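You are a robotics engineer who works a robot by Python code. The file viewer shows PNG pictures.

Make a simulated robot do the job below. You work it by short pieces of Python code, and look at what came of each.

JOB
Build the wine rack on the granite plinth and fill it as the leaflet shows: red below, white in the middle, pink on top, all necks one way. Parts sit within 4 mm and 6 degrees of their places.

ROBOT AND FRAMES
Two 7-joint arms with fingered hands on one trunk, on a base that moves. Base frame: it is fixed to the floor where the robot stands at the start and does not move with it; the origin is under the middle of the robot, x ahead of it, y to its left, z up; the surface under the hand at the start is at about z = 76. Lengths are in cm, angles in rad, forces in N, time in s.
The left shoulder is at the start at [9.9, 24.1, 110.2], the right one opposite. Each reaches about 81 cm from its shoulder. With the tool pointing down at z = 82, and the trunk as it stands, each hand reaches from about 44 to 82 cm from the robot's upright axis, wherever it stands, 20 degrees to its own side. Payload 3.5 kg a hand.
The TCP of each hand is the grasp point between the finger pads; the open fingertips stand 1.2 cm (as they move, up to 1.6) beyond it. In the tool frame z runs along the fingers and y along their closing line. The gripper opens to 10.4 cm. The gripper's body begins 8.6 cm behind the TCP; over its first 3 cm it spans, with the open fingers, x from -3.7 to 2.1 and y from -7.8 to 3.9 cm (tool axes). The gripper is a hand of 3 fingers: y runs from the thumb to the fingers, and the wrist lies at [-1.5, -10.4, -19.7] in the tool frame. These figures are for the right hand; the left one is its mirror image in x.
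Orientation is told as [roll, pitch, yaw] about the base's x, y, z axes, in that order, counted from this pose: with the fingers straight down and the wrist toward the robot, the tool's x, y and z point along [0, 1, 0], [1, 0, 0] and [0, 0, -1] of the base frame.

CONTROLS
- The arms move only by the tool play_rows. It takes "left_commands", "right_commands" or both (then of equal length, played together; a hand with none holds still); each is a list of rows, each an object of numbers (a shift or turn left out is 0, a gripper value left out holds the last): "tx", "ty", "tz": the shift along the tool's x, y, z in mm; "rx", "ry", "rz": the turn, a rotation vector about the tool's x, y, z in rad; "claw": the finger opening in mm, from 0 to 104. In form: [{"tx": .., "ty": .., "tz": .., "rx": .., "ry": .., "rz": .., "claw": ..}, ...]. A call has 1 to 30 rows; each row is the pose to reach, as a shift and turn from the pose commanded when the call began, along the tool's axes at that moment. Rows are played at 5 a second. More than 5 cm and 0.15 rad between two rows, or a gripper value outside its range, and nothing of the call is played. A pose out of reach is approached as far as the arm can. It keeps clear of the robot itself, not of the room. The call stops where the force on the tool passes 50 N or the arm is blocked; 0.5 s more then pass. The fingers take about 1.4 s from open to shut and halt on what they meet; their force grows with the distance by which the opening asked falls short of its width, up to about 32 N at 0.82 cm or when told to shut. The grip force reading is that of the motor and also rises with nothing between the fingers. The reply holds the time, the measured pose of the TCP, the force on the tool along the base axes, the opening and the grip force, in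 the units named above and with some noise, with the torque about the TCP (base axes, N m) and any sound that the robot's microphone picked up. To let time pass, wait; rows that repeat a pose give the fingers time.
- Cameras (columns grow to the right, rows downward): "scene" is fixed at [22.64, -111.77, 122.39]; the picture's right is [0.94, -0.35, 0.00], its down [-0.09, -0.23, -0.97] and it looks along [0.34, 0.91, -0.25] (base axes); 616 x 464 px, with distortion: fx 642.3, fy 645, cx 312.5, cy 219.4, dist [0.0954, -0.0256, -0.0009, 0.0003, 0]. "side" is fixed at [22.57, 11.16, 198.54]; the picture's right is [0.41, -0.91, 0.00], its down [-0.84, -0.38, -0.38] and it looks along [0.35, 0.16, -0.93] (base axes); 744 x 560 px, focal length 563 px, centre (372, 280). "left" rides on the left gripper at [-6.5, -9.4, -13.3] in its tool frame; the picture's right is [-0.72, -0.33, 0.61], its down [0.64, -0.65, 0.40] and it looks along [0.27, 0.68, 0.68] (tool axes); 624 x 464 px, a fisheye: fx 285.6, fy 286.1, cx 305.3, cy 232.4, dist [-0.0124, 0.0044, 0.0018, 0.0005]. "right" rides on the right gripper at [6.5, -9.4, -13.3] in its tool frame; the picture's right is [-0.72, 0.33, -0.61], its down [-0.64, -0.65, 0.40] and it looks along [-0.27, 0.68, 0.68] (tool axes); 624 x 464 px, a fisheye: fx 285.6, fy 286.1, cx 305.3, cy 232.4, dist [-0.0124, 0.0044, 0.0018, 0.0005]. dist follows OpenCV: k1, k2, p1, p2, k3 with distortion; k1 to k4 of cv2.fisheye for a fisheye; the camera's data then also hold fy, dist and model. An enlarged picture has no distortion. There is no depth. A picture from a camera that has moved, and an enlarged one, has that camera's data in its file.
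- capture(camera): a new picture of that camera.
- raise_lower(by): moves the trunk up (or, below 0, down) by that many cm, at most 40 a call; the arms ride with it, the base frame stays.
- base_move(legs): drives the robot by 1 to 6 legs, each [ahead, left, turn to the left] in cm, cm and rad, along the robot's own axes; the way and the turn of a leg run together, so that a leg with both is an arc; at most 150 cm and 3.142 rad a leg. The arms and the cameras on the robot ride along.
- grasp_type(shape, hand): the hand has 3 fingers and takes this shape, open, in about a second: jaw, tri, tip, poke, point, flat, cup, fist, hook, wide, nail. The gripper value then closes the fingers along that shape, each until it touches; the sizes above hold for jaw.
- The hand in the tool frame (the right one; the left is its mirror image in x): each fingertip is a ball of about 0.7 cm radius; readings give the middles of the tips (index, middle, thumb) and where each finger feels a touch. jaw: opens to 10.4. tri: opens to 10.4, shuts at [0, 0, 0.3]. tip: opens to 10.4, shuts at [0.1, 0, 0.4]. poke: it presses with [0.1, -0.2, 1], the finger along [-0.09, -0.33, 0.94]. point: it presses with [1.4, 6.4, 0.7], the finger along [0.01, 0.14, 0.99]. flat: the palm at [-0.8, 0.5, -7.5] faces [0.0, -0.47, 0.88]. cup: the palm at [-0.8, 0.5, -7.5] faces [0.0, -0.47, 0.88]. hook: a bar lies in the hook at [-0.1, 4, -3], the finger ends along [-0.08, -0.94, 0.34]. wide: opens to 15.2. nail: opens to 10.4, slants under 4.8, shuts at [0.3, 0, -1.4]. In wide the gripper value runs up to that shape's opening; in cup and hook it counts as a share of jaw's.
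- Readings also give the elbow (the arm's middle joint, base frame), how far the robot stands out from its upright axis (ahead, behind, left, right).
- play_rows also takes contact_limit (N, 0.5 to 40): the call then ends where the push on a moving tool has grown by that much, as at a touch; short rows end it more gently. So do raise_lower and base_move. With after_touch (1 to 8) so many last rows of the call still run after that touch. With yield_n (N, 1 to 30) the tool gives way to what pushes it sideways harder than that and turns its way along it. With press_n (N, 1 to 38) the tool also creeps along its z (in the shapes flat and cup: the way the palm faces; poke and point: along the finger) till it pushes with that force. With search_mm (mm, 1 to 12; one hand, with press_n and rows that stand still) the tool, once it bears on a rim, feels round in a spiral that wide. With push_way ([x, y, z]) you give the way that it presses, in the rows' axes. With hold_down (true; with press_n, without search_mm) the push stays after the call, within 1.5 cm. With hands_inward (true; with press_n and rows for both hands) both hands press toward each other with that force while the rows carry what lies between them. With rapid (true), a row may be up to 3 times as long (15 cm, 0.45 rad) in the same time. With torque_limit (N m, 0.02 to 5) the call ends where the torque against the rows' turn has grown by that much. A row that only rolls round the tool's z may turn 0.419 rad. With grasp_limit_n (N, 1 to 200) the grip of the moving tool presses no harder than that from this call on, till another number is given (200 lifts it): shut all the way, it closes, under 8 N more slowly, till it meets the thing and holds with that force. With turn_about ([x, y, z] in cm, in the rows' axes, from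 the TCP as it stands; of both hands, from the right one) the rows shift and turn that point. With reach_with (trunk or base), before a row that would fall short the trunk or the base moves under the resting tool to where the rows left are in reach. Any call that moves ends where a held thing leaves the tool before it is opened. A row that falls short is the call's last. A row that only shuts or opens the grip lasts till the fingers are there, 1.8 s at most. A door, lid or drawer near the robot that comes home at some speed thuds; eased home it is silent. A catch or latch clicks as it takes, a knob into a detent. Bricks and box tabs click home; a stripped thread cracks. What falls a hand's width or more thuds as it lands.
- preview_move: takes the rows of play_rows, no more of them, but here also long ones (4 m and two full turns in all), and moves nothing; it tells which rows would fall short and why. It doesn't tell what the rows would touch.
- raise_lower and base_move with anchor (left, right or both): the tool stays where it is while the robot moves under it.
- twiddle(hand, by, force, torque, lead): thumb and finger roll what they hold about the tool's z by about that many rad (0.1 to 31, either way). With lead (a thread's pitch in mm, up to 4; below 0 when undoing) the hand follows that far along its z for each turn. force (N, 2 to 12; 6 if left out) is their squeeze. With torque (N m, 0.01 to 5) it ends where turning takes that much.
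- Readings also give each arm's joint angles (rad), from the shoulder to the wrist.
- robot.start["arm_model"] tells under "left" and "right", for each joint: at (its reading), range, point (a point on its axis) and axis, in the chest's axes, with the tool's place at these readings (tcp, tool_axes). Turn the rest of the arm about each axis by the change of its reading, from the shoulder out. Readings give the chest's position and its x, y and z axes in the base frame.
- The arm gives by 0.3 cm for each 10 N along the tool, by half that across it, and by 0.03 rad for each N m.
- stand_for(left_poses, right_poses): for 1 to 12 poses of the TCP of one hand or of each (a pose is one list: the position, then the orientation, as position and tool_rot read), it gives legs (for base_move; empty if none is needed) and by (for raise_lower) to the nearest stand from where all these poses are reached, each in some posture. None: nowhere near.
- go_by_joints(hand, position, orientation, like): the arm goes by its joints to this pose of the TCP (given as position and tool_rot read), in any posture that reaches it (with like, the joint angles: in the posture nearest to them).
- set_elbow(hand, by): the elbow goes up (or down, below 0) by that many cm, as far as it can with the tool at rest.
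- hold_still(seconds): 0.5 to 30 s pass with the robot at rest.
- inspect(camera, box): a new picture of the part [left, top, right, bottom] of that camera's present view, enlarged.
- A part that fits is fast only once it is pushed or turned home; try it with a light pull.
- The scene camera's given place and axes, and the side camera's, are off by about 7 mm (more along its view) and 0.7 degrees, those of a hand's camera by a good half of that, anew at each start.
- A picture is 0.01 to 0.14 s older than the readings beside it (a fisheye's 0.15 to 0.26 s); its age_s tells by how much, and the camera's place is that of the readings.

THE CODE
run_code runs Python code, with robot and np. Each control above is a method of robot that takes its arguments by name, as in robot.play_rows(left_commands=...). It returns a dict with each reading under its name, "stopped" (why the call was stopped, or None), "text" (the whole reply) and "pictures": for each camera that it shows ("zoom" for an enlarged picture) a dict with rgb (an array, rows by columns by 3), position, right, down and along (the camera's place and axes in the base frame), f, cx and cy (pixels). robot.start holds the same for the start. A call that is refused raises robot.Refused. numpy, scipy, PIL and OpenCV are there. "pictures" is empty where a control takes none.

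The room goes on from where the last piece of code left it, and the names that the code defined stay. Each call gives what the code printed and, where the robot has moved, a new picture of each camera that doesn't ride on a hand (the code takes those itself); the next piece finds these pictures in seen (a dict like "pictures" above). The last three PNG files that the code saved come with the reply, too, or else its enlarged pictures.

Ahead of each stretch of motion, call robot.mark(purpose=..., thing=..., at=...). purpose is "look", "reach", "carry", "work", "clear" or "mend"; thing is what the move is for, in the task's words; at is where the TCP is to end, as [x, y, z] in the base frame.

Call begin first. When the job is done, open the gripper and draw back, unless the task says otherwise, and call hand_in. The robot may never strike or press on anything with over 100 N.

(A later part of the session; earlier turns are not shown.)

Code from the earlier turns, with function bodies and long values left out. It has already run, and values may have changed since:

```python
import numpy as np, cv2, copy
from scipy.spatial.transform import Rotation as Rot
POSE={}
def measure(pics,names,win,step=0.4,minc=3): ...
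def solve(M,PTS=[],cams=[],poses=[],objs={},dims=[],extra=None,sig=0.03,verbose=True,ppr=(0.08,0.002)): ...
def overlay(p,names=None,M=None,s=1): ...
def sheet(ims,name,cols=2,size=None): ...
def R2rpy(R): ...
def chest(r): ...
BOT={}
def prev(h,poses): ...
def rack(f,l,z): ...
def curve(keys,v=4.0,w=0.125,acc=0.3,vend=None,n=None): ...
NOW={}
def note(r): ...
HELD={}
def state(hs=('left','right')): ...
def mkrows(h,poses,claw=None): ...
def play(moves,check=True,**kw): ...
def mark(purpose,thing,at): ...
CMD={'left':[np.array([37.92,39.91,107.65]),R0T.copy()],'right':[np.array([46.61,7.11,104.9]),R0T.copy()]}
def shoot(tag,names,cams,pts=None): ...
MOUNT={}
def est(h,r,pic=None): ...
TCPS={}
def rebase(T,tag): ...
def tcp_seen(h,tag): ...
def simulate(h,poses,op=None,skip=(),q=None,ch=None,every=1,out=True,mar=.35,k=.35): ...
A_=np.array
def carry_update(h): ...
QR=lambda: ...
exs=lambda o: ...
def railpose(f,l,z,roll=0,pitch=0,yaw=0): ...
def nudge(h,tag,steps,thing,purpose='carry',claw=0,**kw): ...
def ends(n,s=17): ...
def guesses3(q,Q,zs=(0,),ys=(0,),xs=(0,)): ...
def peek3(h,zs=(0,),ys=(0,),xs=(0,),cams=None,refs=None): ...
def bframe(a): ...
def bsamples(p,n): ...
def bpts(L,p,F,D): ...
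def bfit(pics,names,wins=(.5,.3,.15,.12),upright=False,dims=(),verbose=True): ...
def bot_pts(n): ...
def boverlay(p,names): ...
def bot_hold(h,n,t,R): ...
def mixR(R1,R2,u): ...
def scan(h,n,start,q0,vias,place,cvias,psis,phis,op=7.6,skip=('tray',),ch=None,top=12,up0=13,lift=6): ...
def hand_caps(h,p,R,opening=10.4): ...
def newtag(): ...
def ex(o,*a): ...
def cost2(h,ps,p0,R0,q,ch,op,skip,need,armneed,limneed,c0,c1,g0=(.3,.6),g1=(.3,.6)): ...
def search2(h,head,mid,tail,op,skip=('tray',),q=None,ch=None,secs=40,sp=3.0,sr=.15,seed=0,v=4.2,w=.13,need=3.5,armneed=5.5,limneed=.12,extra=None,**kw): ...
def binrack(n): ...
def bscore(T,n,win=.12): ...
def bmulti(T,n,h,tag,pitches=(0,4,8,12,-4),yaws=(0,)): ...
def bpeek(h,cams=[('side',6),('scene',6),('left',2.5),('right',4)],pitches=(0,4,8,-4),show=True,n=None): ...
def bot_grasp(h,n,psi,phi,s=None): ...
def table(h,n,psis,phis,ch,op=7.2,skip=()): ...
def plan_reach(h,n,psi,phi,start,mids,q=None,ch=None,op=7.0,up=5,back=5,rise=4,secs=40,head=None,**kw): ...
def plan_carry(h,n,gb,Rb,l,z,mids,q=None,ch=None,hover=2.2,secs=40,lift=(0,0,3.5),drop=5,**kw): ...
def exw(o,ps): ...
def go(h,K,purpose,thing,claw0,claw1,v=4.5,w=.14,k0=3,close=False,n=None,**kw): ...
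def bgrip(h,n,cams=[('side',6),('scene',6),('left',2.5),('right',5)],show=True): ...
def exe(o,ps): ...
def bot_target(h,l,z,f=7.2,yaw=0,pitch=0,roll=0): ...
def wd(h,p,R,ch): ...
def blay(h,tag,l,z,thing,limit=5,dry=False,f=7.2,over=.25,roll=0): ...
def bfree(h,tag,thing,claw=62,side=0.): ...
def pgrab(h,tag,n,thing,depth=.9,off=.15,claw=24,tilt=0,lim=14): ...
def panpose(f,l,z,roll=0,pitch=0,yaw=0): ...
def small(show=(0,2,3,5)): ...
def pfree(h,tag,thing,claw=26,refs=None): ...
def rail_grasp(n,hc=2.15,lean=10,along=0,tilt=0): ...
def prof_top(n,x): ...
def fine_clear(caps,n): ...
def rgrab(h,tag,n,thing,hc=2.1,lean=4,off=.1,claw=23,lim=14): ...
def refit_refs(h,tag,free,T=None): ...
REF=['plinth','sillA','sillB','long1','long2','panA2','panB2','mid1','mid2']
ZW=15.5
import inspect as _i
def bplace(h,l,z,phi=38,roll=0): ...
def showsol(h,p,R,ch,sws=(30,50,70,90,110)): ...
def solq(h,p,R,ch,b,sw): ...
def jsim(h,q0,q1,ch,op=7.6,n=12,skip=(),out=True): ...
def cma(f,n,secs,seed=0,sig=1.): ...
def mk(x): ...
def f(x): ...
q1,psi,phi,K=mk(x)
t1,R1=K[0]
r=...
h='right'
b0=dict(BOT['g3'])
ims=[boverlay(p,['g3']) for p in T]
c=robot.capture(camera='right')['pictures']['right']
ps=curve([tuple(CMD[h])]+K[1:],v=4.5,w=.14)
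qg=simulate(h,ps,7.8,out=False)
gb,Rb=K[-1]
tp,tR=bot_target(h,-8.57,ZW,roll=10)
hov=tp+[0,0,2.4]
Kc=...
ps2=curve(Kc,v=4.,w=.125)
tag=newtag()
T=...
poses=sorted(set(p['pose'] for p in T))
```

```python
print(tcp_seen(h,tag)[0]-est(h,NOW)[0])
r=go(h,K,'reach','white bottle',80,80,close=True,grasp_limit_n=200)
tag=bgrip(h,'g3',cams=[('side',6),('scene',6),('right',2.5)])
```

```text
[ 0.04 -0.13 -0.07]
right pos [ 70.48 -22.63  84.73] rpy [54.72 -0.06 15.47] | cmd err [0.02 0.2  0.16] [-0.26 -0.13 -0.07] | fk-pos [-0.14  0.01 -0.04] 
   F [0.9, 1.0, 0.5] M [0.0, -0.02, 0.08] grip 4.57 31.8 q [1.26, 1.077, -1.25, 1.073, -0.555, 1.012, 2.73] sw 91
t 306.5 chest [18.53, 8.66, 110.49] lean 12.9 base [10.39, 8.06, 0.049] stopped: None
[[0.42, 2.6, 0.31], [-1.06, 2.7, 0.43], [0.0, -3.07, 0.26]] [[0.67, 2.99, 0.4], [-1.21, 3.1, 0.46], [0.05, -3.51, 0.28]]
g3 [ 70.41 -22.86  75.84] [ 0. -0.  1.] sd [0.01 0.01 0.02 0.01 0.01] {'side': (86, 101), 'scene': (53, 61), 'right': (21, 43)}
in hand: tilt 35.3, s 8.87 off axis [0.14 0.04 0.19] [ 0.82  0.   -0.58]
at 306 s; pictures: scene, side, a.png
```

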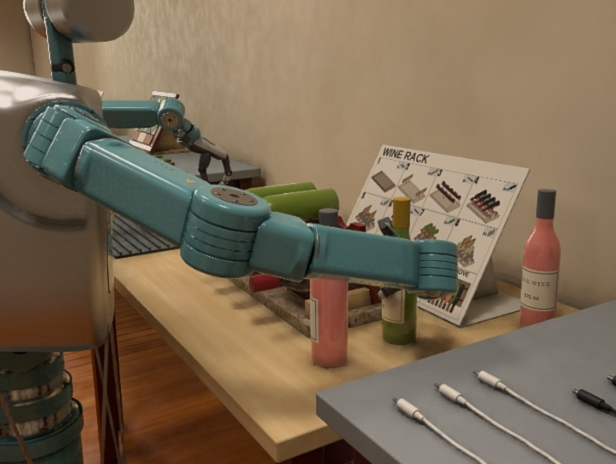

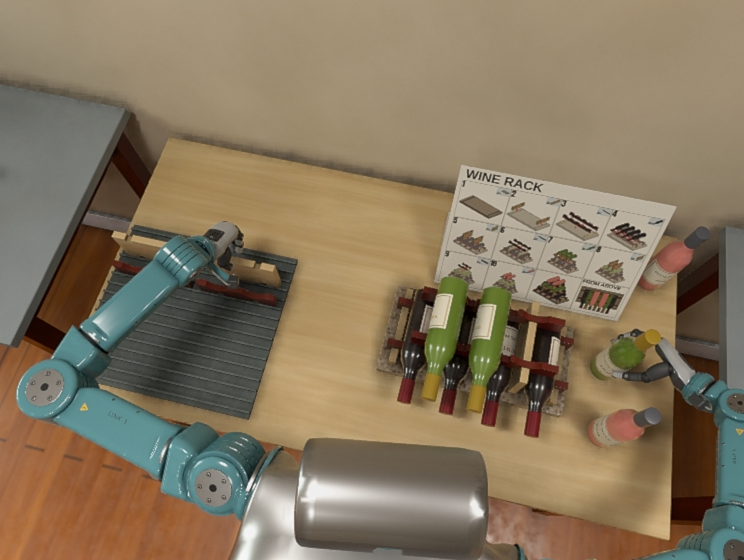

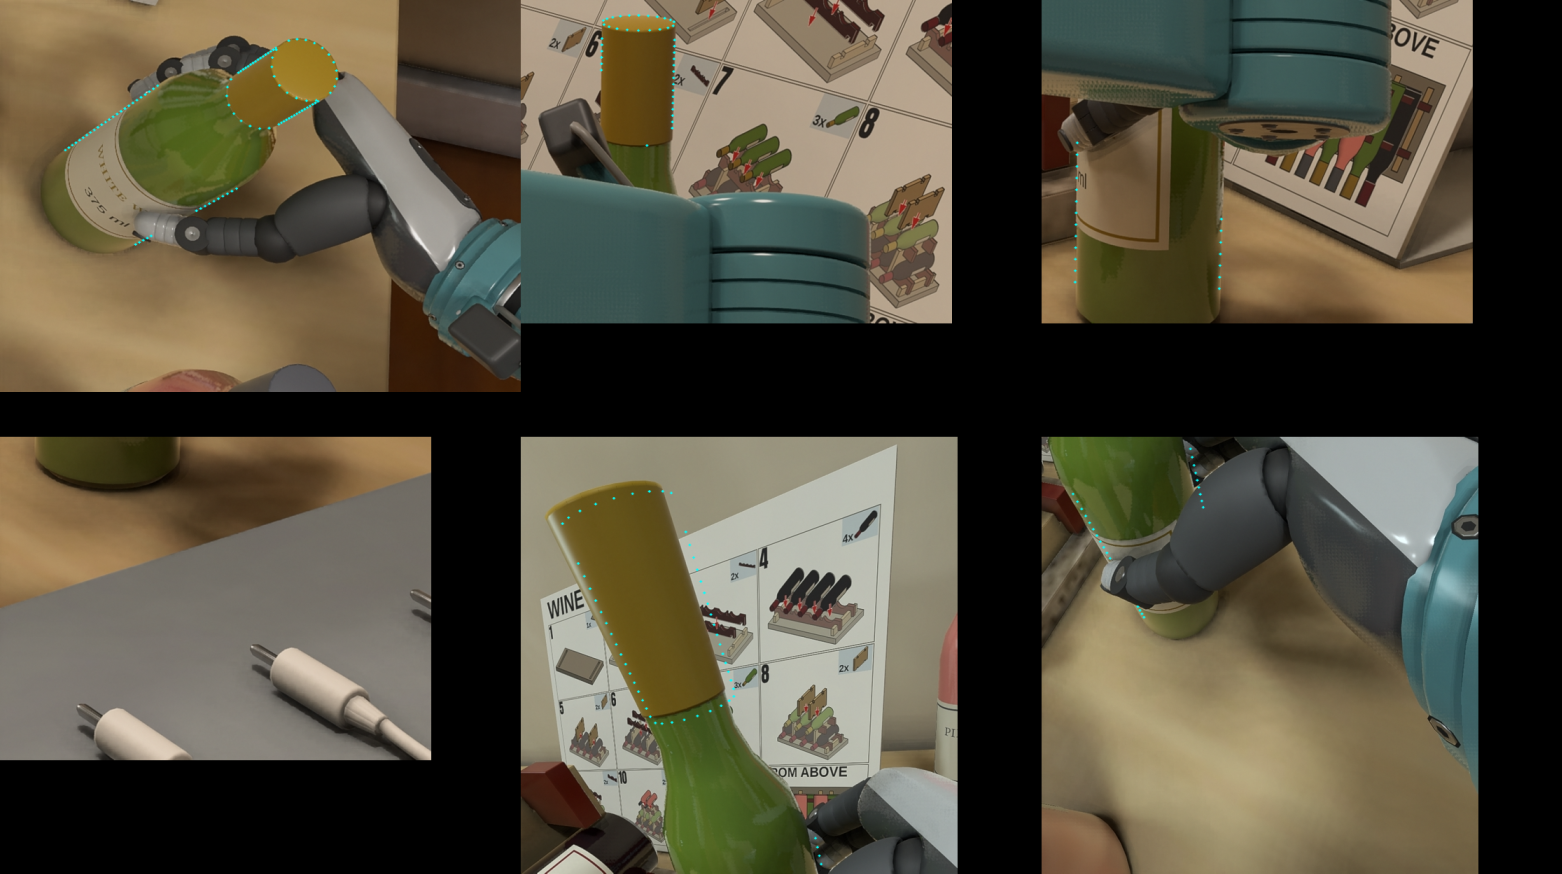

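```python
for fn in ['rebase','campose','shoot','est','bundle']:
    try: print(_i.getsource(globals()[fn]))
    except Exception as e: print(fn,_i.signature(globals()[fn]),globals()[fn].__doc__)
print(MOUNT['right'],MOUNT['left'])
t188,R188=TCPS['right188']; e=POSE['right188']; print('tool-frame corr',e[:3]@R188,np.degrees(e[3:]@R188))
tag2=newtag(); T2=shoot(tag2,[],[('right',2.5)],pts=np.vstack([bot_pts('g3'),bot_pts('p2'),[rack(0,-15,3),rack(0,-8,10),rack(5,-17,0),rack(-5,-17,0),rack(0,0,15)]])); rebase(T2,tag2)
k='right'+tag2; t_,R_=TCPS[k]; POSE[k]=np.r_[R_@(e[:3]@R188),R_@(e[3:]@R188)]
sheet([boverlay(p,['g3','p1','p2','g2']) for p in T2][:6],'a.png',3,size=.8)
for win in(.4,.25,.15):
    M=measure(T2,bpeek.refs,win); solve(M,poses=[k],objs={},ppr=(.2,.015),verbose=win<.2)
print('tool-frame corr',POSE[k][:3]@R_,np.degrees(POSE[k][3:]@R_))
sheet([boverlay(p,['g3','p1','p2','g2']) for p in T2][:6],'b.png',3,size=.8)
```

```text
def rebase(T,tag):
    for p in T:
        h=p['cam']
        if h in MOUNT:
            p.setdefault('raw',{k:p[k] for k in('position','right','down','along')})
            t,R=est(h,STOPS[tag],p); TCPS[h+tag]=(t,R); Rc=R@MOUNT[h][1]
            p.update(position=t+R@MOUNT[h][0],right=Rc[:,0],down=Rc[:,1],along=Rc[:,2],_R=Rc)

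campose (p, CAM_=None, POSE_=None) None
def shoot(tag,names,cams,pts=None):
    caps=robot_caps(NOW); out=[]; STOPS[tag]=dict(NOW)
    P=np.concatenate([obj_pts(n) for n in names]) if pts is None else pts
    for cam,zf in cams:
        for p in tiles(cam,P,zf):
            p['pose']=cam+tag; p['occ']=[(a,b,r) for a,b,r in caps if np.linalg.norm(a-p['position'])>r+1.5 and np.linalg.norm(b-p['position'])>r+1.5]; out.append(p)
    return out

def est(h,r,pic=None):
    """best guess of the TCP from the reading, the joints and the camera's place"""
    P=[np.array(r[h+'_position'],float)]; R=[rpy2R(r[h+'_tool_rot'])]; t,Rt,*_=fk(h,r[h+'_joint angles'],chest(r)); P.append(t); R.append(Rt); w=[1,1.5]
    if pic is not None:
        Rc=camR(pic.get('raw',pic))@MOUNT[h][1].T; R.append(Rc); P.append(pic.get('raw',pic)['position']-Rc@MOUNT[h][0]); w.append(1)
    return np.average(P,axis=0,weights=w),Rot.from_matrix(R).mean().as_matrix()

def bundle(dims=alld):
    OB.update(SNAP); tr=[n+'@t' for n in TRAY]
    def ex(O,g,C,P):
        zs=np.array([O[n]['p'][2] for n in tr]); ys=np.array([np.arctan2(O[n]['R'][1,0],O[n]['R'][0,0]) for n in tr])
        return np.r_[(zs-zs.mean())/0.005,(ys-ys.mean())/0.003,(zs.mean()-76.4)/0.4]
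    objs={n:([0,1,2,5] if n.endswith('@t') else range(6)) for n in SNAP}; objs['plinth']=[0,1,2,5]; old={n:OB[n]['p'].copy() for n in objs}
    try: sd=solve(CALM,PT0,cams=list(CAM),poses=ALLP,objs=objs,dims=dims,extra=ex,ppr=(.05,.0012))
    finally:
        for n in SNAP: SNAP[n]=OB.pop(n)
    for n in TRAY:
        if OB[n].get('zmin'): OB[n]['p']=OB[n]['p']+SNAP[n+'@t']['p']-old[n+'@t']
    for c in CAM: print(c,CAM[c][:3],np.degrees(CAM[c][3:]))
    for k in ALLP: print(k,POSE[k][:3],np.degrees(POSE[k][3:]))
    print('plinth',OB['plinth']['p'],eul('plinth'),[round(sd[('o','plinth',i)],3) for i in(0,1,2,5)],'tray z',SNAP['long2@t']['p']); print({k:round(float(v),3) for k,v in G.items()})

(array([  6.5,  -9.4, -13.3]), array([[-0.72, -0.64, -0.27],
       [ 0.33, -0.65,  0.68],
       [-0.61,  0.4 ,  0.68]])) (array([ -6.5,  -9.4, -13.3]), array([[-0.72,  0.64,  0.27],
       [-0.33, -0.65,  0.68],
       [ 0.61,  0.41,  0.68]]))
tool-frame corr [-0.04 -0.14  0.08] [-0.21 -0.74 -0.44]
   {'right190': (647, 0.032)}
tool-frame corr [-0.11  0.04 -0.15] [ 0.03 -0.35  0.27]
at 306 s; pictures: a.png, b.png
```

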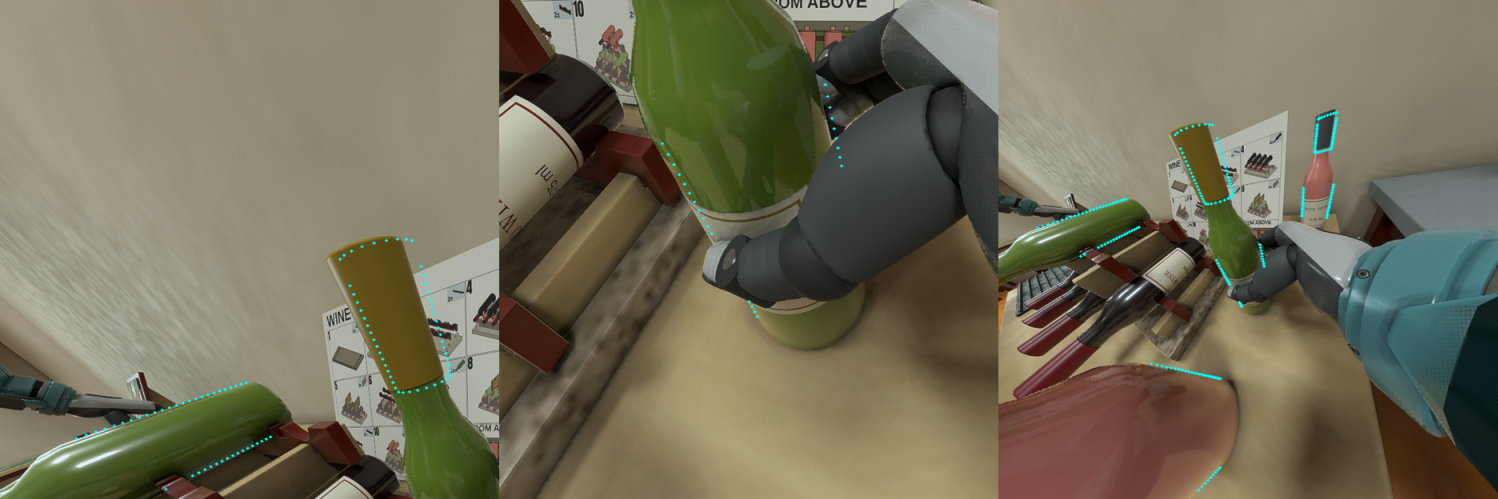

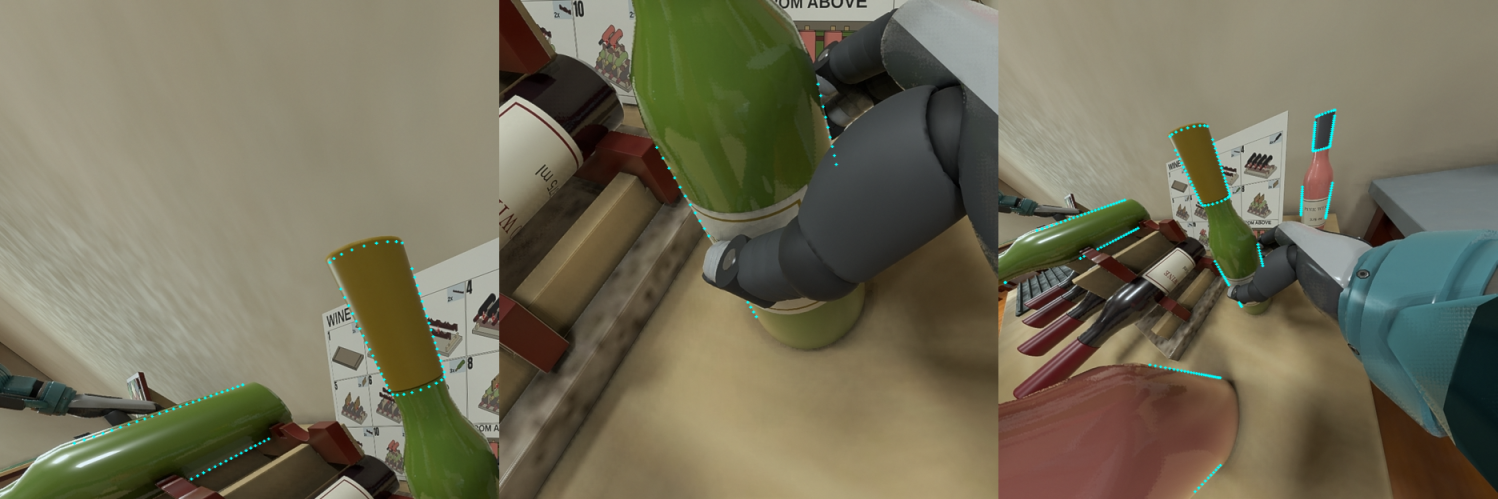

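```python
def bpeek(h,cams=[('side',6),('scene',6),('left',2.5),('right',4)],pitches=(0,4,8,-4),show=True,n=None,ppr=None):
    n=n or HELD[h][0]; ppr=ppr or ((.15,.008) if any(c=='right' for c,_ in cams) else (.06,.0015))
    if h in HELD: carry_update(h)
    tag=newtag(); T=shoot(tag,[],cams,pts=np.vstack([bot_pts(n),[rack(0,0,8)]])); rebase(T,tag)
    poses=sorted(set(p['pose'] for p in T if p['cam'] in MOUNT))
    for win in(.55,.35,.2,.12):
        M=measure(T,bpeek.refs,win); solve(M,poses=poses,objs={},ppr=ppr,verbose=win<.15)
    print([(k,POSE[k][:3],np.degrees(POSE[k][3:])) for k in poses])
    if h in HELD:
        t,R=tcp_seen(h,tag); _,q_,Q_=HELD[h]; BOT[n].update(p=t+R@q_,a=R@Q_[:,2])
    bmulti(T,n,h,tag,pitches)
    bfit(T,[n],wins=(.25,.15,.12)); binrack(n)
    if h in HELD:
        t,R=tcp_seen(h,tag); bot_hold(h,n,t,R); a=HELD[h][2][:,2]
        print('in hand: tilt %.1f, s %.2f'%(np.degrees(np.arctan2(-a[2],abs(a[0]))),(t-BOT[n]['p'])@BOT[n]['a']),'off axis',np.round(-HELD[h][1]+(HELD[h][1]@a)*a,2))
    if show: sheet([boverlay(p,[n]) for p in T][:9],'a.png',3,size=.7)
    bpeek.T=T; return tag
bpeek.refs=list(REF); print(REF)
t,R=tcp_seen(h,tag2); bot_hold(h,'g3',t,R); a=HELD[h][2][:,2]; print(np.round(-HELD[h][1]+(HELD[h][1]@a)*a,2),a); CMD[h]=[t,R]
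tp,tR=bot_target(h,-8.57,ZW,roll=10); hov=tp+[0,0,2.4]
Kc=[(t,R),(t+[0,0,3.5],R)]+Kc[2:4]+[(hov+[0,0,5],tR),(hov,tR)]
ps2=curve(Kc,v=4.,w=.125); qh=simulate(h,ps2,5.2,every=3); print(simulate.W)
simulate(h,[(tp+[0,0,1.2],tR),(tp,tR)],5.2,q=qh)
pv=robot.preview_move(right_commands=mkrows(h,ps2,0)) if False else None
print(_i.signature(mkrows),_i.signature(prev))
```

```text
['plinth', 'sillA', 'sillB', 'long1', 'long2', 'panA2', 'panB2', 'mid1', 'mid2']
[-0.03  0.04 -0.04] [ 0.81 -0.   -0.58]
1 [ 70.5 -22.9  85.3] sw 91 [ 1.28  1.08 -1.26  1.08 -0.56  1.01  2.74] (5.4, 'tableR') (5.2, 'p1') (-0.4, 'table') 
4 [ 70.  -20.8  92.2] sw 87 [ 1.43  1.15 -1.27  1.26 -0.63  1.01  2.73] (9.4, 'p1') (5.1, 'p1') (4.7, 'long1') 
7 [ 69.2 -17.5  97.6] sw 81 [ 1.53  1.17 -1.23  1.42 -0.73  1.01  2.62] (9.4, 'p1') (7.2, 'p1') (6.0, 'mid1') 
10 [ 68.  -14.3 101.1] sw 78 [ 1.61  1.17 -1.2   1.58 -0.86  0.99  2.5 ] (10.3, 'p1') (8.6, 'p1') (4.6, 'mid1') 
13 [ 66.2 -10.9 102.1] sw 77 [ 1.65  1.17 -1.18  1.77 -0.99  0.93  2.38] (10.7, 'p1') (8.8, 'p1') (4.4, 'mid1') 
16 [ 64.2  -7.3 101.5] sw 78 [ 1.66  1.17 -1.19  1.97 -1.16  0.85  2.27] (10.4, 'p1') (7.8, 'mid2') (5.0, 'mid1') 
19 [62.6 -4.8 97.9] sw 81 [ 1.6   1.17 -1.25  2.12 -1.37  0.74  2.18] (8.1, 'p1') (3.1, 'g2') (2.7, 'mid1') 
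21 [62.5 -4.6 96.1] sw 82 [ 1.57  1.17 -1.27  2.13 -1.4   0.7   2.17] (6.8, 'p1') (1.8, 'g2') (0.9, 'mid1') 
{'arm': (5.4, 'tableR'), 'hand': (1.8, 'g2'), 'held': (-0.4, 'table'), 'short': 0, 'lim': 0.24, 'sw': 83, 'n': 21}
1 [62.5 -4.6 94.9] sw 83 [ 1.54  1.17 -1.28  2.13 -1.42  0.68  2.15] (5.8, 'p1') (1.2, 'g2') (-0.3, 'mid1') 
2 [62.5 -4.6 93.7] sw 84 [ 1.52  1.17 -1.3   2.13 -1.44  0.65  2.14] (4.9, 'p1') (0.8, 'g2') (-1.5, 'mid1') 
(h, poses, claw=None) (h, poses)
at 306 s; pictures: none, as the robot has not moved
```

```python
r=go(h,Kc,'carry','white bottle',0,0,v=4.0,w=.125)
tag=bpeek(h,cams=[('side',6),('scene',6),('right',2.5)],pitches=(0,4,-4,8))
```

```text
right pos [62.39 -4.63 96.13] rpy [-35.87 -10.6   99.64] | cmd err [-0.15 -0.03  0.05] [ 0.63 -0.11  0.08] | fk-pos [-0.05  0.07 -0.07] 
   F [0.0, 0.5, -6.5] M [0.02, -0.09, -0.03] grip 4.17 32.7 q [1.525, 1.176, -1.215, 2.15, -1.403, 0.71, 2.168] sw 82
t 311.3 chest [18.78, 8.66, 110.16] lean 13.1 base [10.39, 8.06, 0.049] stopped: None
[[0.53, 2.47, 0.35], [-1.14, 2.65, 0.36], [-0.01, -3.11, 0.23]] [[0.69, 2.86, 0.4], [-1.1, 2.92, 0.39], [0.0, -3.66, 0.3]]
   {'side191': (230, 0.029), 'scene191': (140, 0.026), 'right191': (106, 0.015)}
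[('right191', array([ 0.05, -0.09,  0.02]), array([-0.12,  0.37, -0.32]))]
[(180, 200), (109, 151), (180, 200), (100, 145)]
g3 [71.01 -3.63 96.1 ] [-0.99 -0.16 -0.02] sd [0.02 0.01 0.01 0.01 0.02] {'side': (83, 90), 'scene': (27, 29), 'right': (70, 81)}
g3 base [ 6.93 -9.   17.98] rear rail [-8.99 17.95] front rail [-8.93 17.78] yaw -0.3 pitch -1.0
in hand: tilt 34.5, s 8.64 off axis [-0.02  0.25 -0.03]
at 311 s; pictures: scene, side, a.png
```

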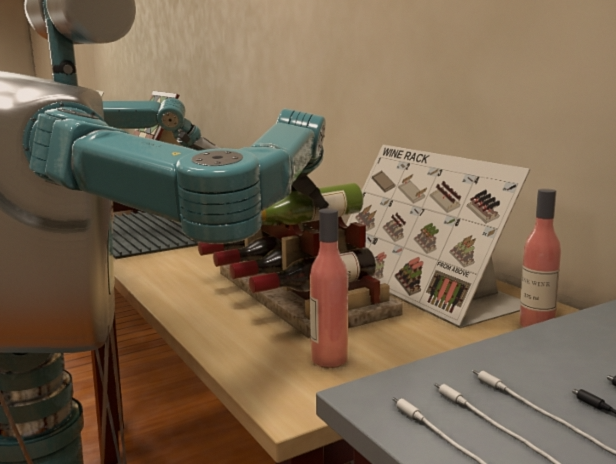

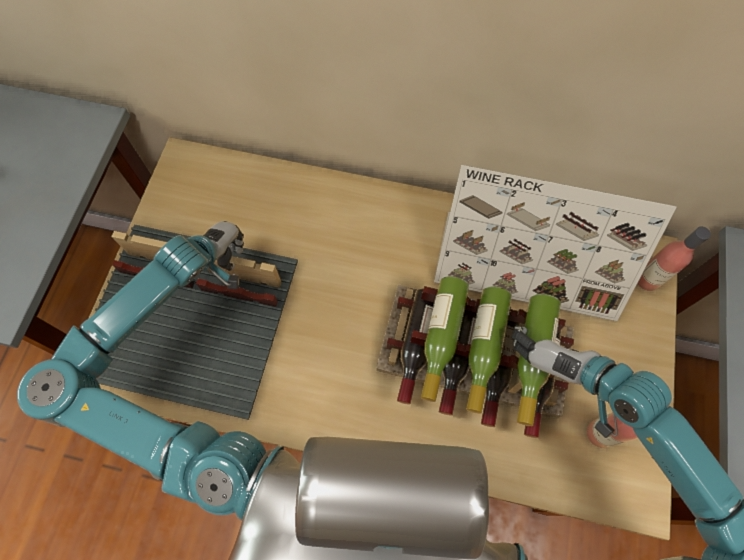

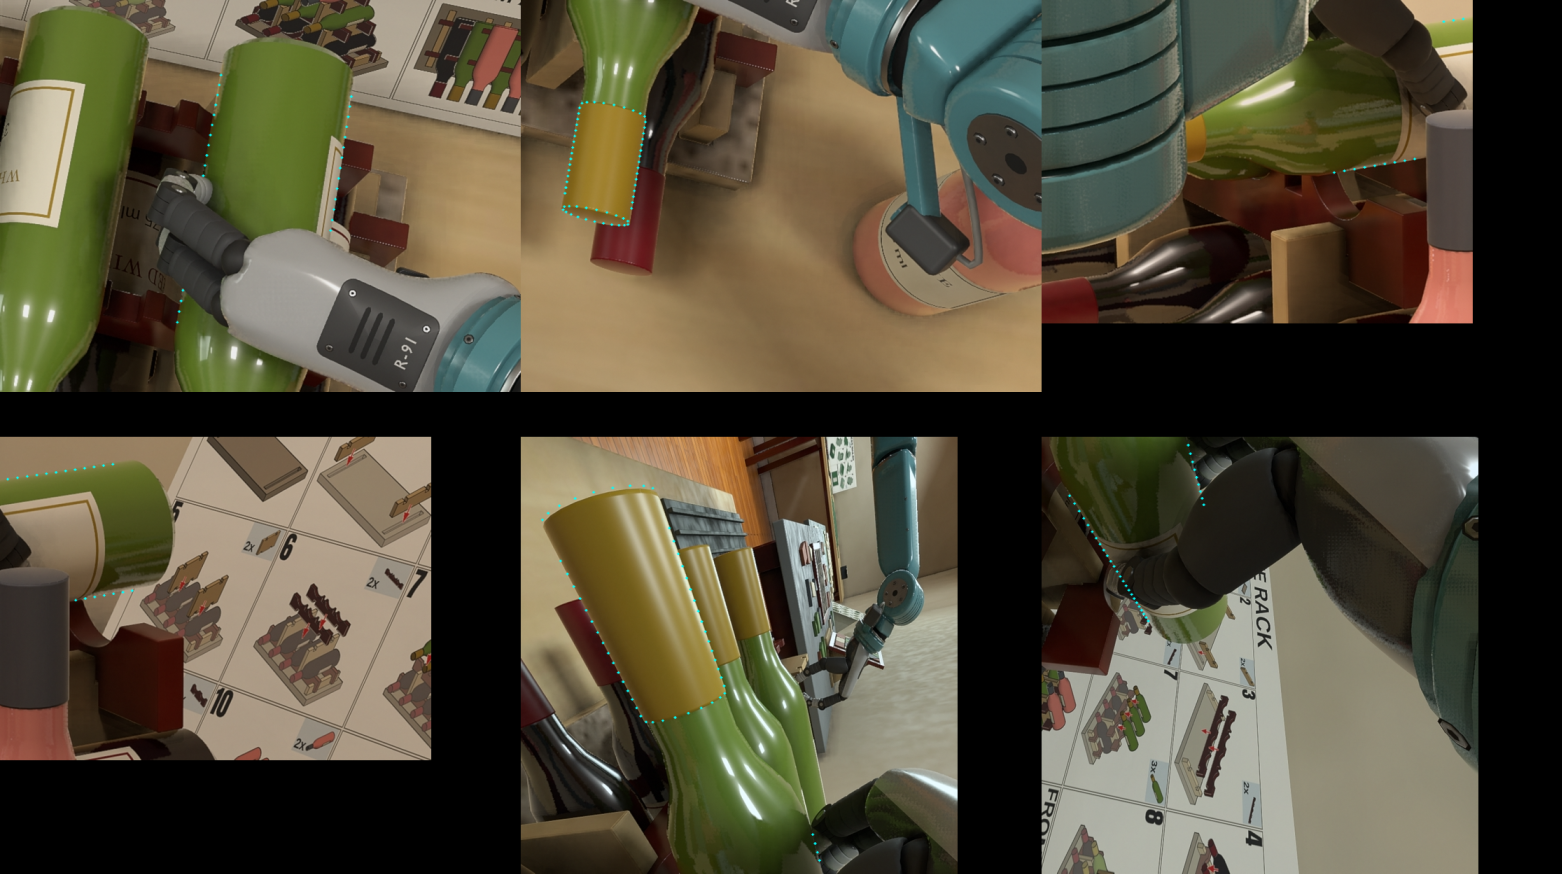

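```python
def bdown(h,tag,l,z,thing,f=7.2,roll=0,limit=5,dz=.45):
    t,R=tcp_seen(h,tag); CMD[h]=[t,R]; tp,tR=bot_target(h,l,z,f=f,roll=roll); H=t[2]-tp[2]
    ps=curve([(t,R),(tp+[0,0,max(H*.55,dz+.2)],tR),(tp+[0,0,dz],tR)],v=1.0,w=.05)
    simulate(h,ps,5.0,out=False); print(simulate.W)
    mark('carry',thing,tp); r=play({h:(ps,0)},contact_limit=limit); state([h]); print(r.get(h+'_touch')); return r
def bseat(h,tag,l,z,thing,f=7.2,roll=0,limit=5,over=.1):
    t,R=tcp_seen(h,tag); CMD[h]=[t,R]; tp,tR=bot_target(h,l,z,f=f,roll=roll); H=t[2]-tp[2]; print((tp-t)@QR(),np.degrees(Rot.from_matrix(tR@R.T).as_rotvec()))
    ps=[(tp+[0,0,zz],tR) for zz in (max(H*.5,.15),0,-over)]
    mark('carry',thing,tp); r=play({h:(ps,0)},contact_limit=limit); state([h]); print(r.get(h+'_touch')); return r
RC=[('side',6),('scene',6),('right',2.5)]
r=bdown(h,tag,-8.57,ZW,'white bottle',f=7.17,roll=10)
tag=bpeek(h,cams=RC,pitches=(0,))
```

```text
{'arm': (5.1, 'p1'), 'hand': (0.8, 'g2'), 'held': (-1.0, 'mid1'), 'short': 0, 'lim': 0.37, 'sw': 83, 'n': 6}
right pos [62.58 -4.22 94.25] rpy [-34.89  -9.97  99.92] | cmd err [-0.04  0.15  0.11] [ 0.04 -0.43  0.36] | fk-pos [ 0.01  0.08 -0.08] 
   F [0.0, 0.4, -6.4] M [0.05, -0.05, -0.01] grip 4.17 31.8 q [1.496, 1.15, -1.236, 2.129, -1.428, 0.7, 2.152] sw 82
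t 312.7 chest [18.78, 8.66, 110.16] lean 13.1 base [10.39, 8.06, 0.049] stopped: None
[[0.5, 2.54, 0.32], [-1.14, 2.65, 0.34], [0.0, -3.18, 0.29]]
   {'side192': (189, 0.028), 'scene192': (110, 0.023), 'right192': (122, 0.019)}
[('right192', array([ 0.09, -0.16,  0.18]), array([-0.16, -0.13, -0.22]))]
[(146, 185)]
g3 [71.18 -3.13 94.21] [-0.99 -0.17 -0.  ] sd [0.02 0.01 0.02 0.02 0.01] {'side': (89, 90), 'scene': (16, 24), 'right': (41, 72)}
g3 base [ 7.18 -8.54 16.1 ] rear rail [-8.55 16.1 ] front rail [-8.58 16.08] yaw 0.2 pitch -0.1
in hand: tilt 35.0, s 8.54 off axis [-0.1   0.22 -0.15]
at 313 s; pictures: scene, side, a.png
```

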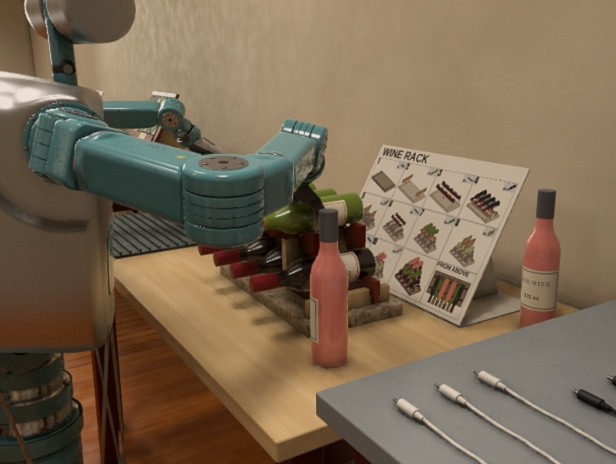

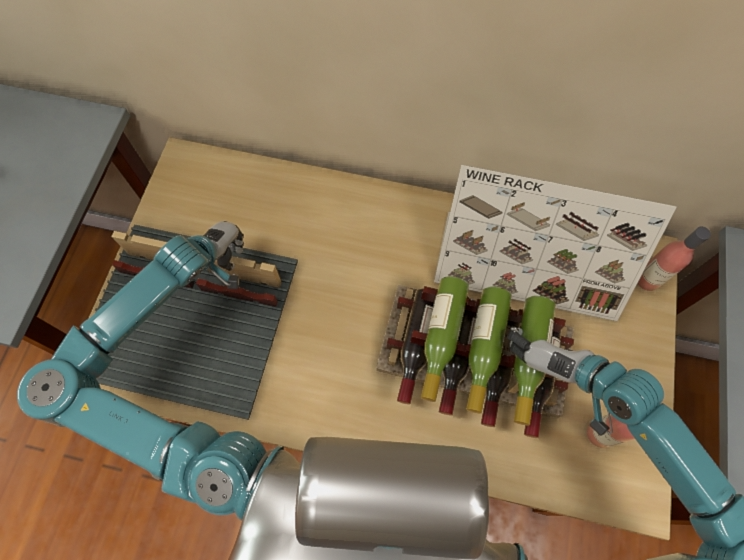

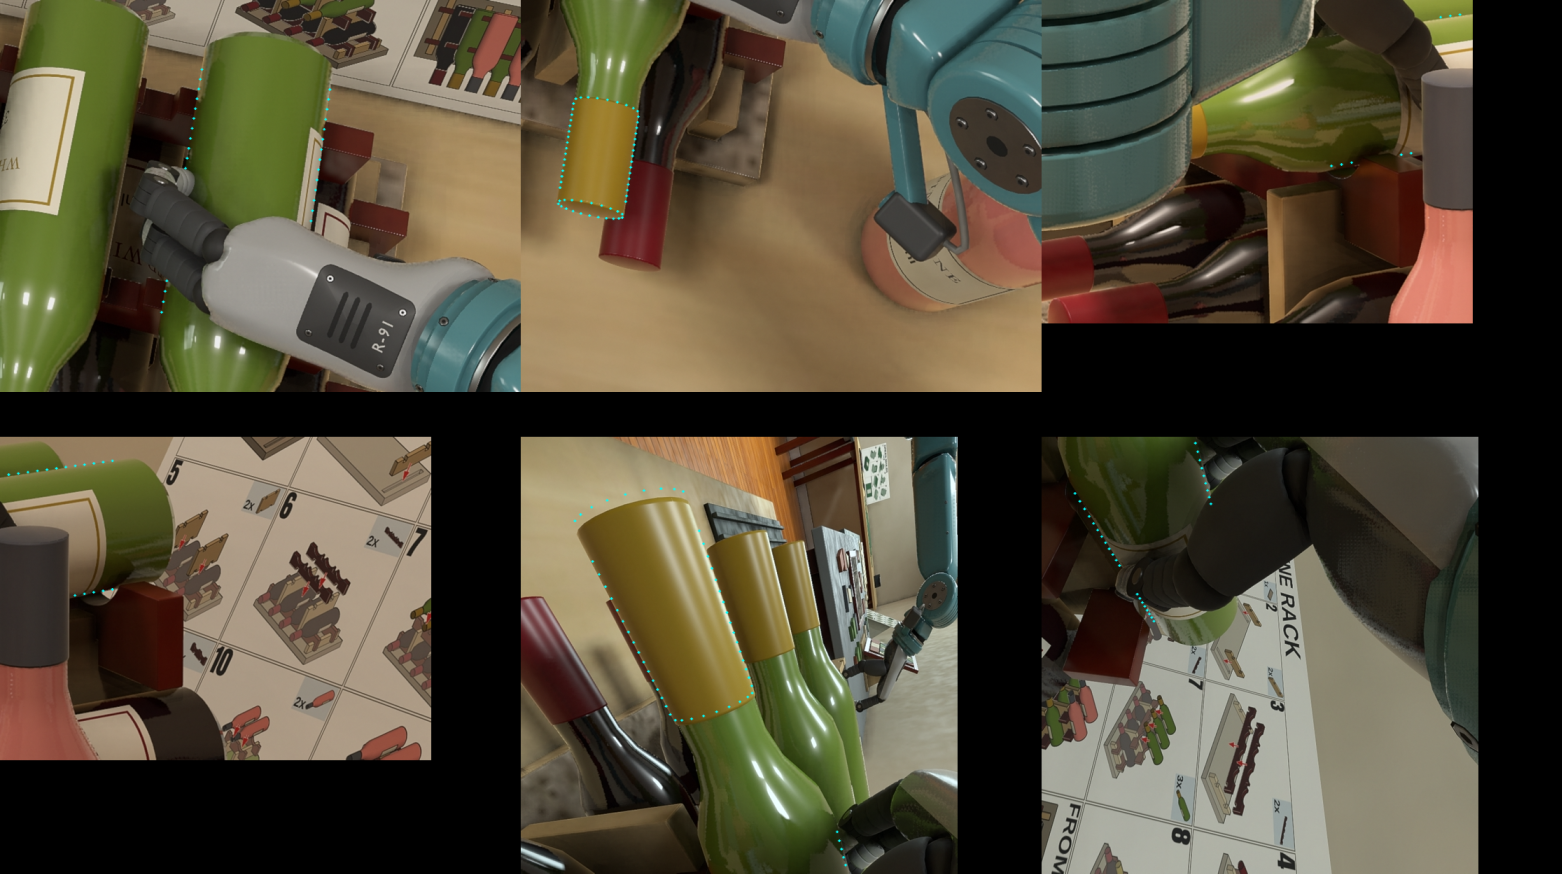

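```python
r=bseat(h,tag,-8.56,ZW,'white bottle',f=7.2,roll=10,over=.08); print(r['stopped'])
tag=bpeek(h,cams=RC,pitches=(0,),ppr=(.08,.005))
```

```text
[ 0.02  0.01 -0.59] [ 0.09  0.09 -0.18]
right pos [62.64 -4.11 93.77] rpy [-34.84 -10.43  99.92] | cmd err [-0.12  0.28  0.02] [0.39 0.23 0.32] | fk-pos [ 0.   -0.03 -0.04] 
   F [0.3, 0.3, -3.8] M [0.03, 0.0, -0.01] grip 4.17 32.1 q [1.484, 1.15, -1.239, 2.124, -1.426, 0.689, 2.143] sw 83
t 313.4 chest [18.76, 8.67, 110.16] lean 13.0 base [10.39, 8.06, 0.049] stopped: None
[[0.47, 2.51, 0.37], [-1.08, 2.64, 0.39], [-0.1, -3.21, 0.28]]
None
   {'side193': (179, 0.027), 'scene193': (101, 0.024), 'right193': (113, 0.019)}
[('right193', array([ 0.07, -0.11,  0.02]), array([-0.39, -0.23, -0.21]))]
[(169, 190)]
g3 [71.3  -3.1  93.71] [-0.98 -0.17 -0.  ] sd [0.02 0.01 0.01 0.01 0.01] {'side': (87, 90), 'scene': (23, 23), 'right': (59, 77)}
g3 base [ 7.3  -8.53 15.6 ] rear rail [-8.55 15.59] front rail [-8.6  15.55] yaw 0.3 pitch -0.2
in hand: tilt 34.9, s 8.61 off axis [-0.02  0.28 -0.03]
at 313 s; pictures: scene, side, a.png
```

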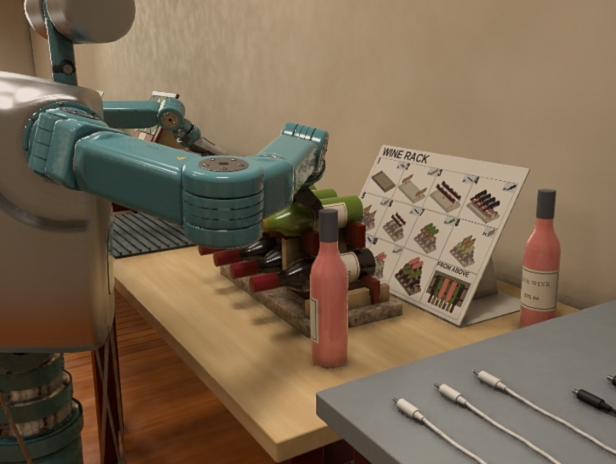

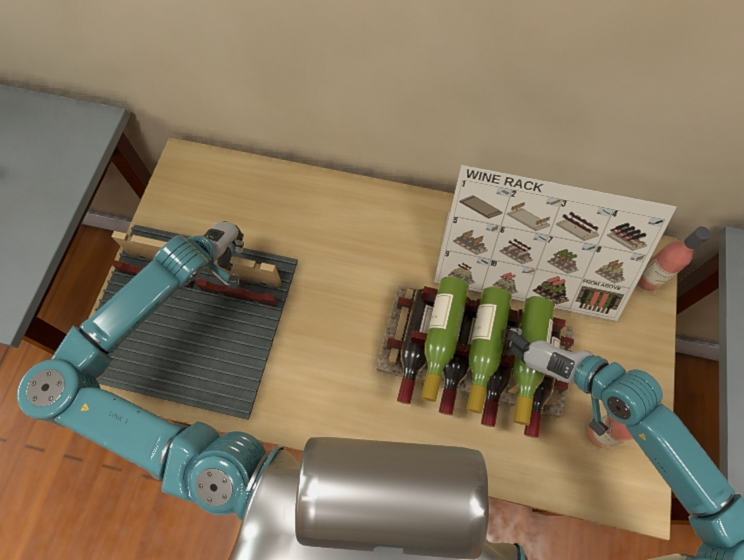

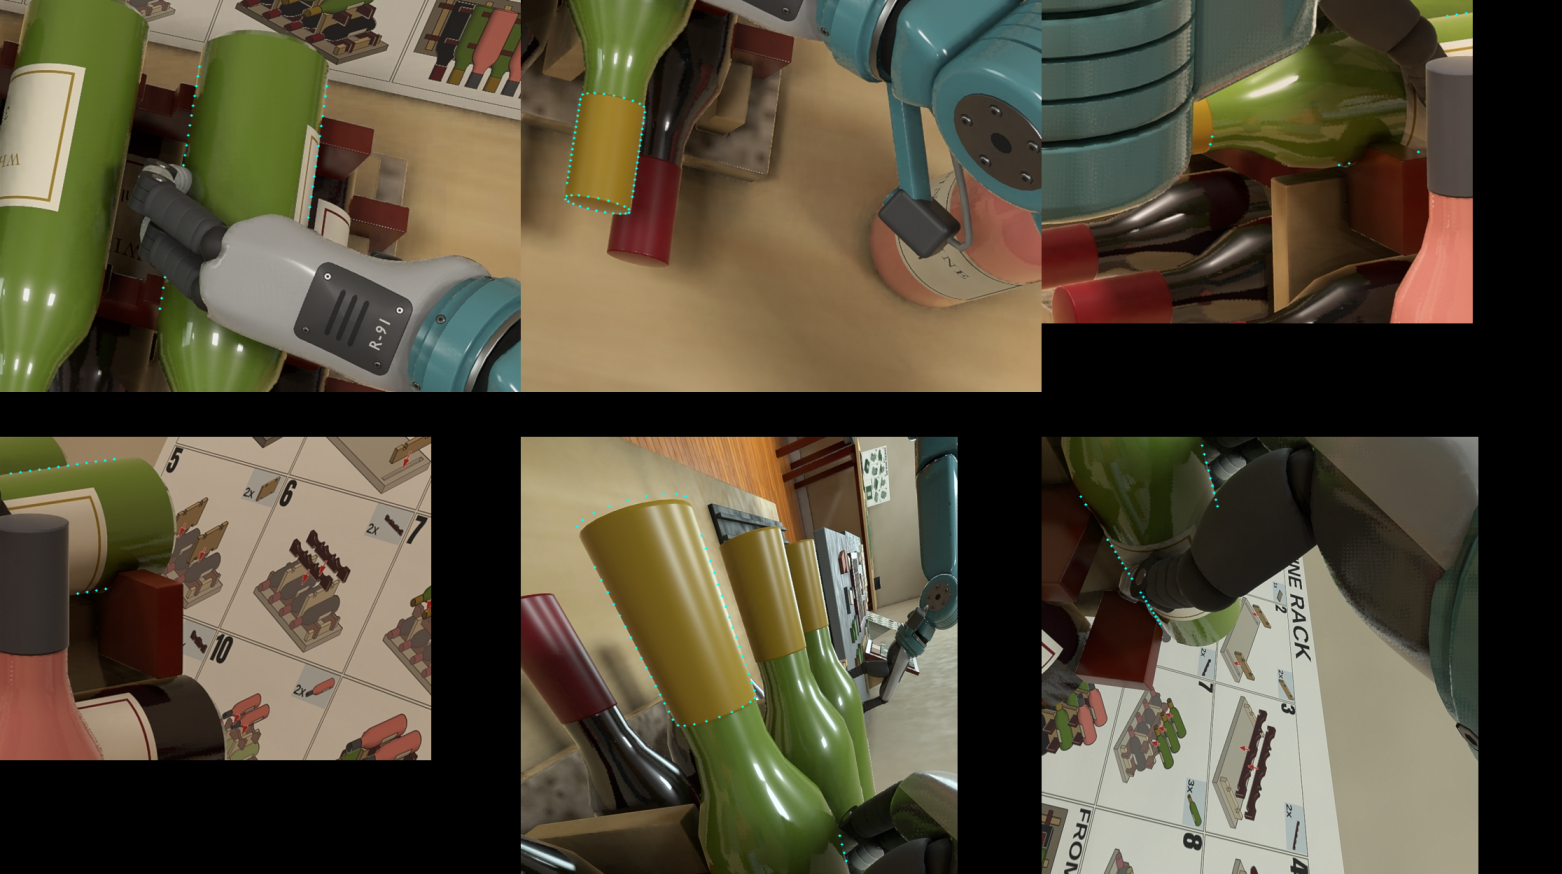

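```python
t,R=tcp_seen(h,tag); CMD[h]=[t,R]; tp=t+QR()@A_([-.14,0,-.02])
mark('carry','white bottle',tp); r=play({h:([(tp,R)],0)},contact_limit=5); state([h])
tag=bpeek(h,cams=RC,pitches=(0,),ppr=(.08,.005))
```

```text
right pos [62.59 -4.2  93.77] rpy [-34.78 -10.37  99.81] | cmd err [-0.05  0.15  0.03] [0.29 0.28 0.08] | fk-pos [0.02 0.01 0.  ] 
   F [2.4, 1.4, -1.0] M [0.03, -0.07, -0.07] grip 4.17 32.0 q [1.484, 1.154, -1.239, 2.129, -1.431, 0.686, 2.149] sw 83
t 314.0 chest [18.78, 8.68, 110.16] lean 13.1 base [10.39, 8.06, 0.049] stopped: None
   {'side194': (176, 0.031), 'scene194': (94, 0.031), 'right194': (92, 0.018)}
[('right194', array([ 0.07, -0.11,  0.  ]), array([-0.3 ,  0.06, -0.27]))]
[(167, 194)]
g3 [71.24 -3.11 93.7 ] [-0.98 -0.17 -0.  ] sd [0.02 0.01 0.01 0.01 0.01] {'side': (87, 90), 'scene': (22, 24), 'right': (59, 81)}
g3 base [ 7.23 -8.53 15.58] rear rail [-8.55 15.58] front rail [-8.61 15.56] yaw 0.4 pitch -0.1
in hand: tilt 34.7, s 8.63 off axis [0.01 0.24 0.01]
at 314 s; pictures: scene, side, a.png
```

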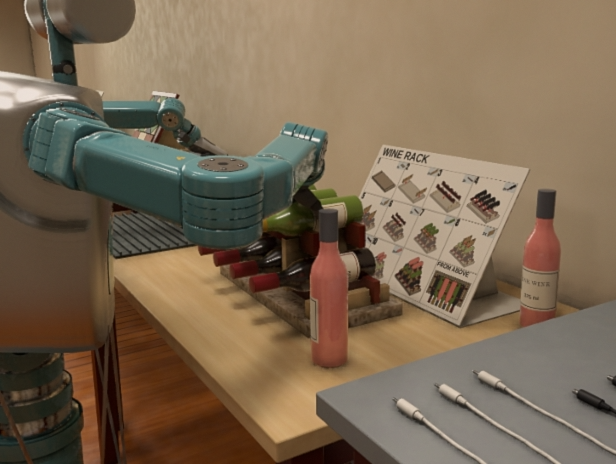

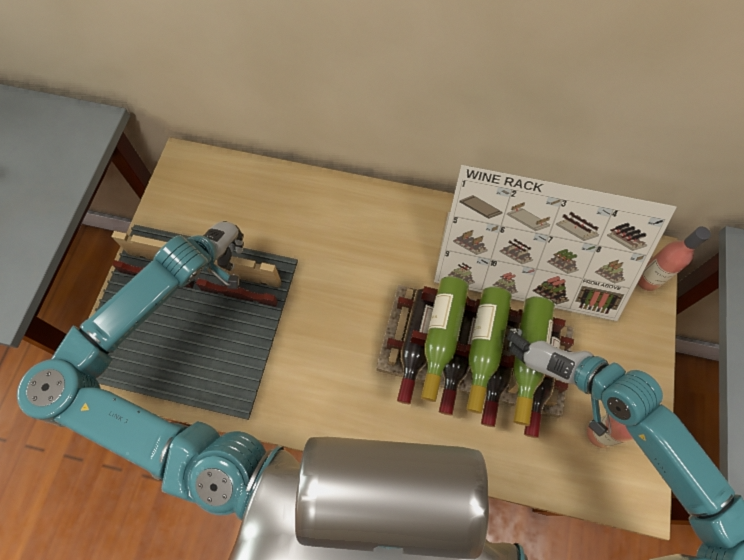

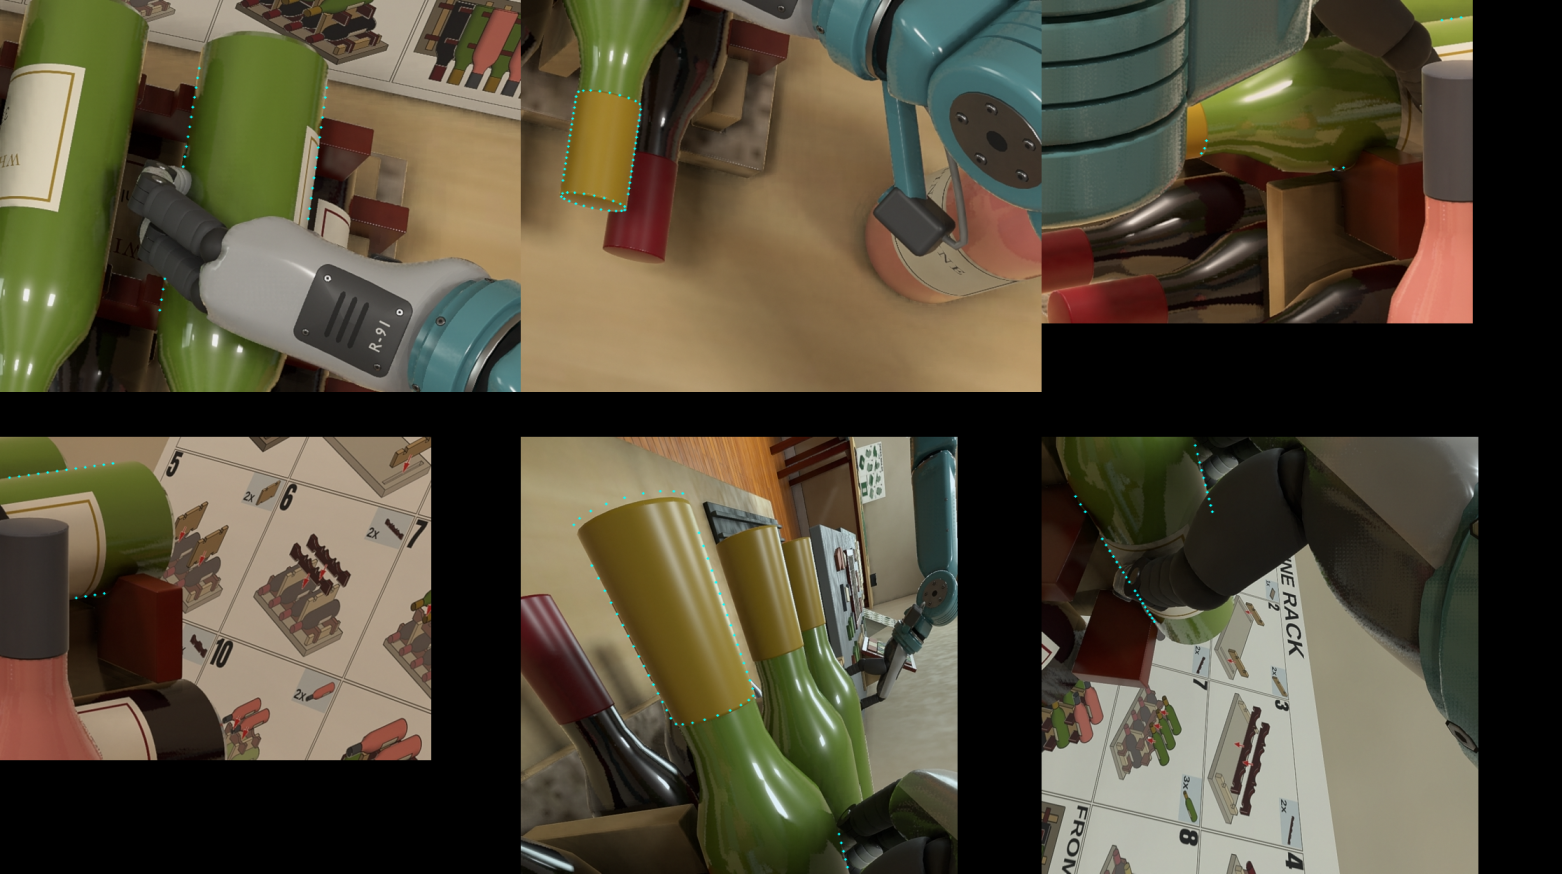

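```python
def bfree(h,tag,thing,claw=62,side=0.,cams=None):
    CMD[h]=list(tcp_seen(h,tag)); n=HELD.pop(h)[0]; mark('clear',thing,CMD[h][0]); t,R=CMD[h]
    ps=[(t,R)]+([(t-R[:,1]*side,R)] if side else [])
    r=play({h:(ps,claw)},check=False); state([h]); print(r.get(h+'_touch'),r[h+'_fingertips'])
    tag=bpeek(h,n=n,pitches=(0,),cams=cams or RC,ppr=(.08,.005)); CMD[h]=list(tcp_seen(h,tag)); return tag
tag=bfree(h,tag,'white bottle',65,side=.2)
```

```text
right pos [62.48 -4.46 93.59] rpy [-34.72 -10.31 100.1 ] | cmd err [-0.25  0.11 -0.08] [0.16 0.01 0.52] | fk-pos [-0.01  0.14  0.02] 
   F [0.4, 0.4, 0.1] M [0.0, -0.01, -0.01] grip 6.76 0.0 q [1.478, 1.157, -1.237, 2.128, -1.422, 0.688, 2.136] sw 83
t 316.4 chest [18.74, 8.66, 110.16] lean 13.0 base [10.39, 8.06, 0.049] stopped: None
None [[0.54, 3.9, 0.39], [-1.11, 4.02, 0.41], [0.02, -4.1, 0.32]]
   {'side195': (177, 0.031), 'scene195': (95, 0.029), 'right195': (85, 0.019)}
[('right195', array([ 0.03, -0.05,  0.06]), array([-0.04,  0.  , -0.31]))]
[(167, 185)]
g3 [71.24 -3.16 93.7 ] [-0.99 -0.17 -0.01] sd [0.02 0.01 0.01 0.01 0.01] {'side': (85, 91), 'scene': (23, 24), 'right': (59, 70)}
g3 base [ 7.23 -8.57 15.58] rear rail [-8.58 15.57] front rail [-8.61 15.51] yaw 0.2 pitch -0.3
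at 316 s; pictures: scene, side, a.png
```

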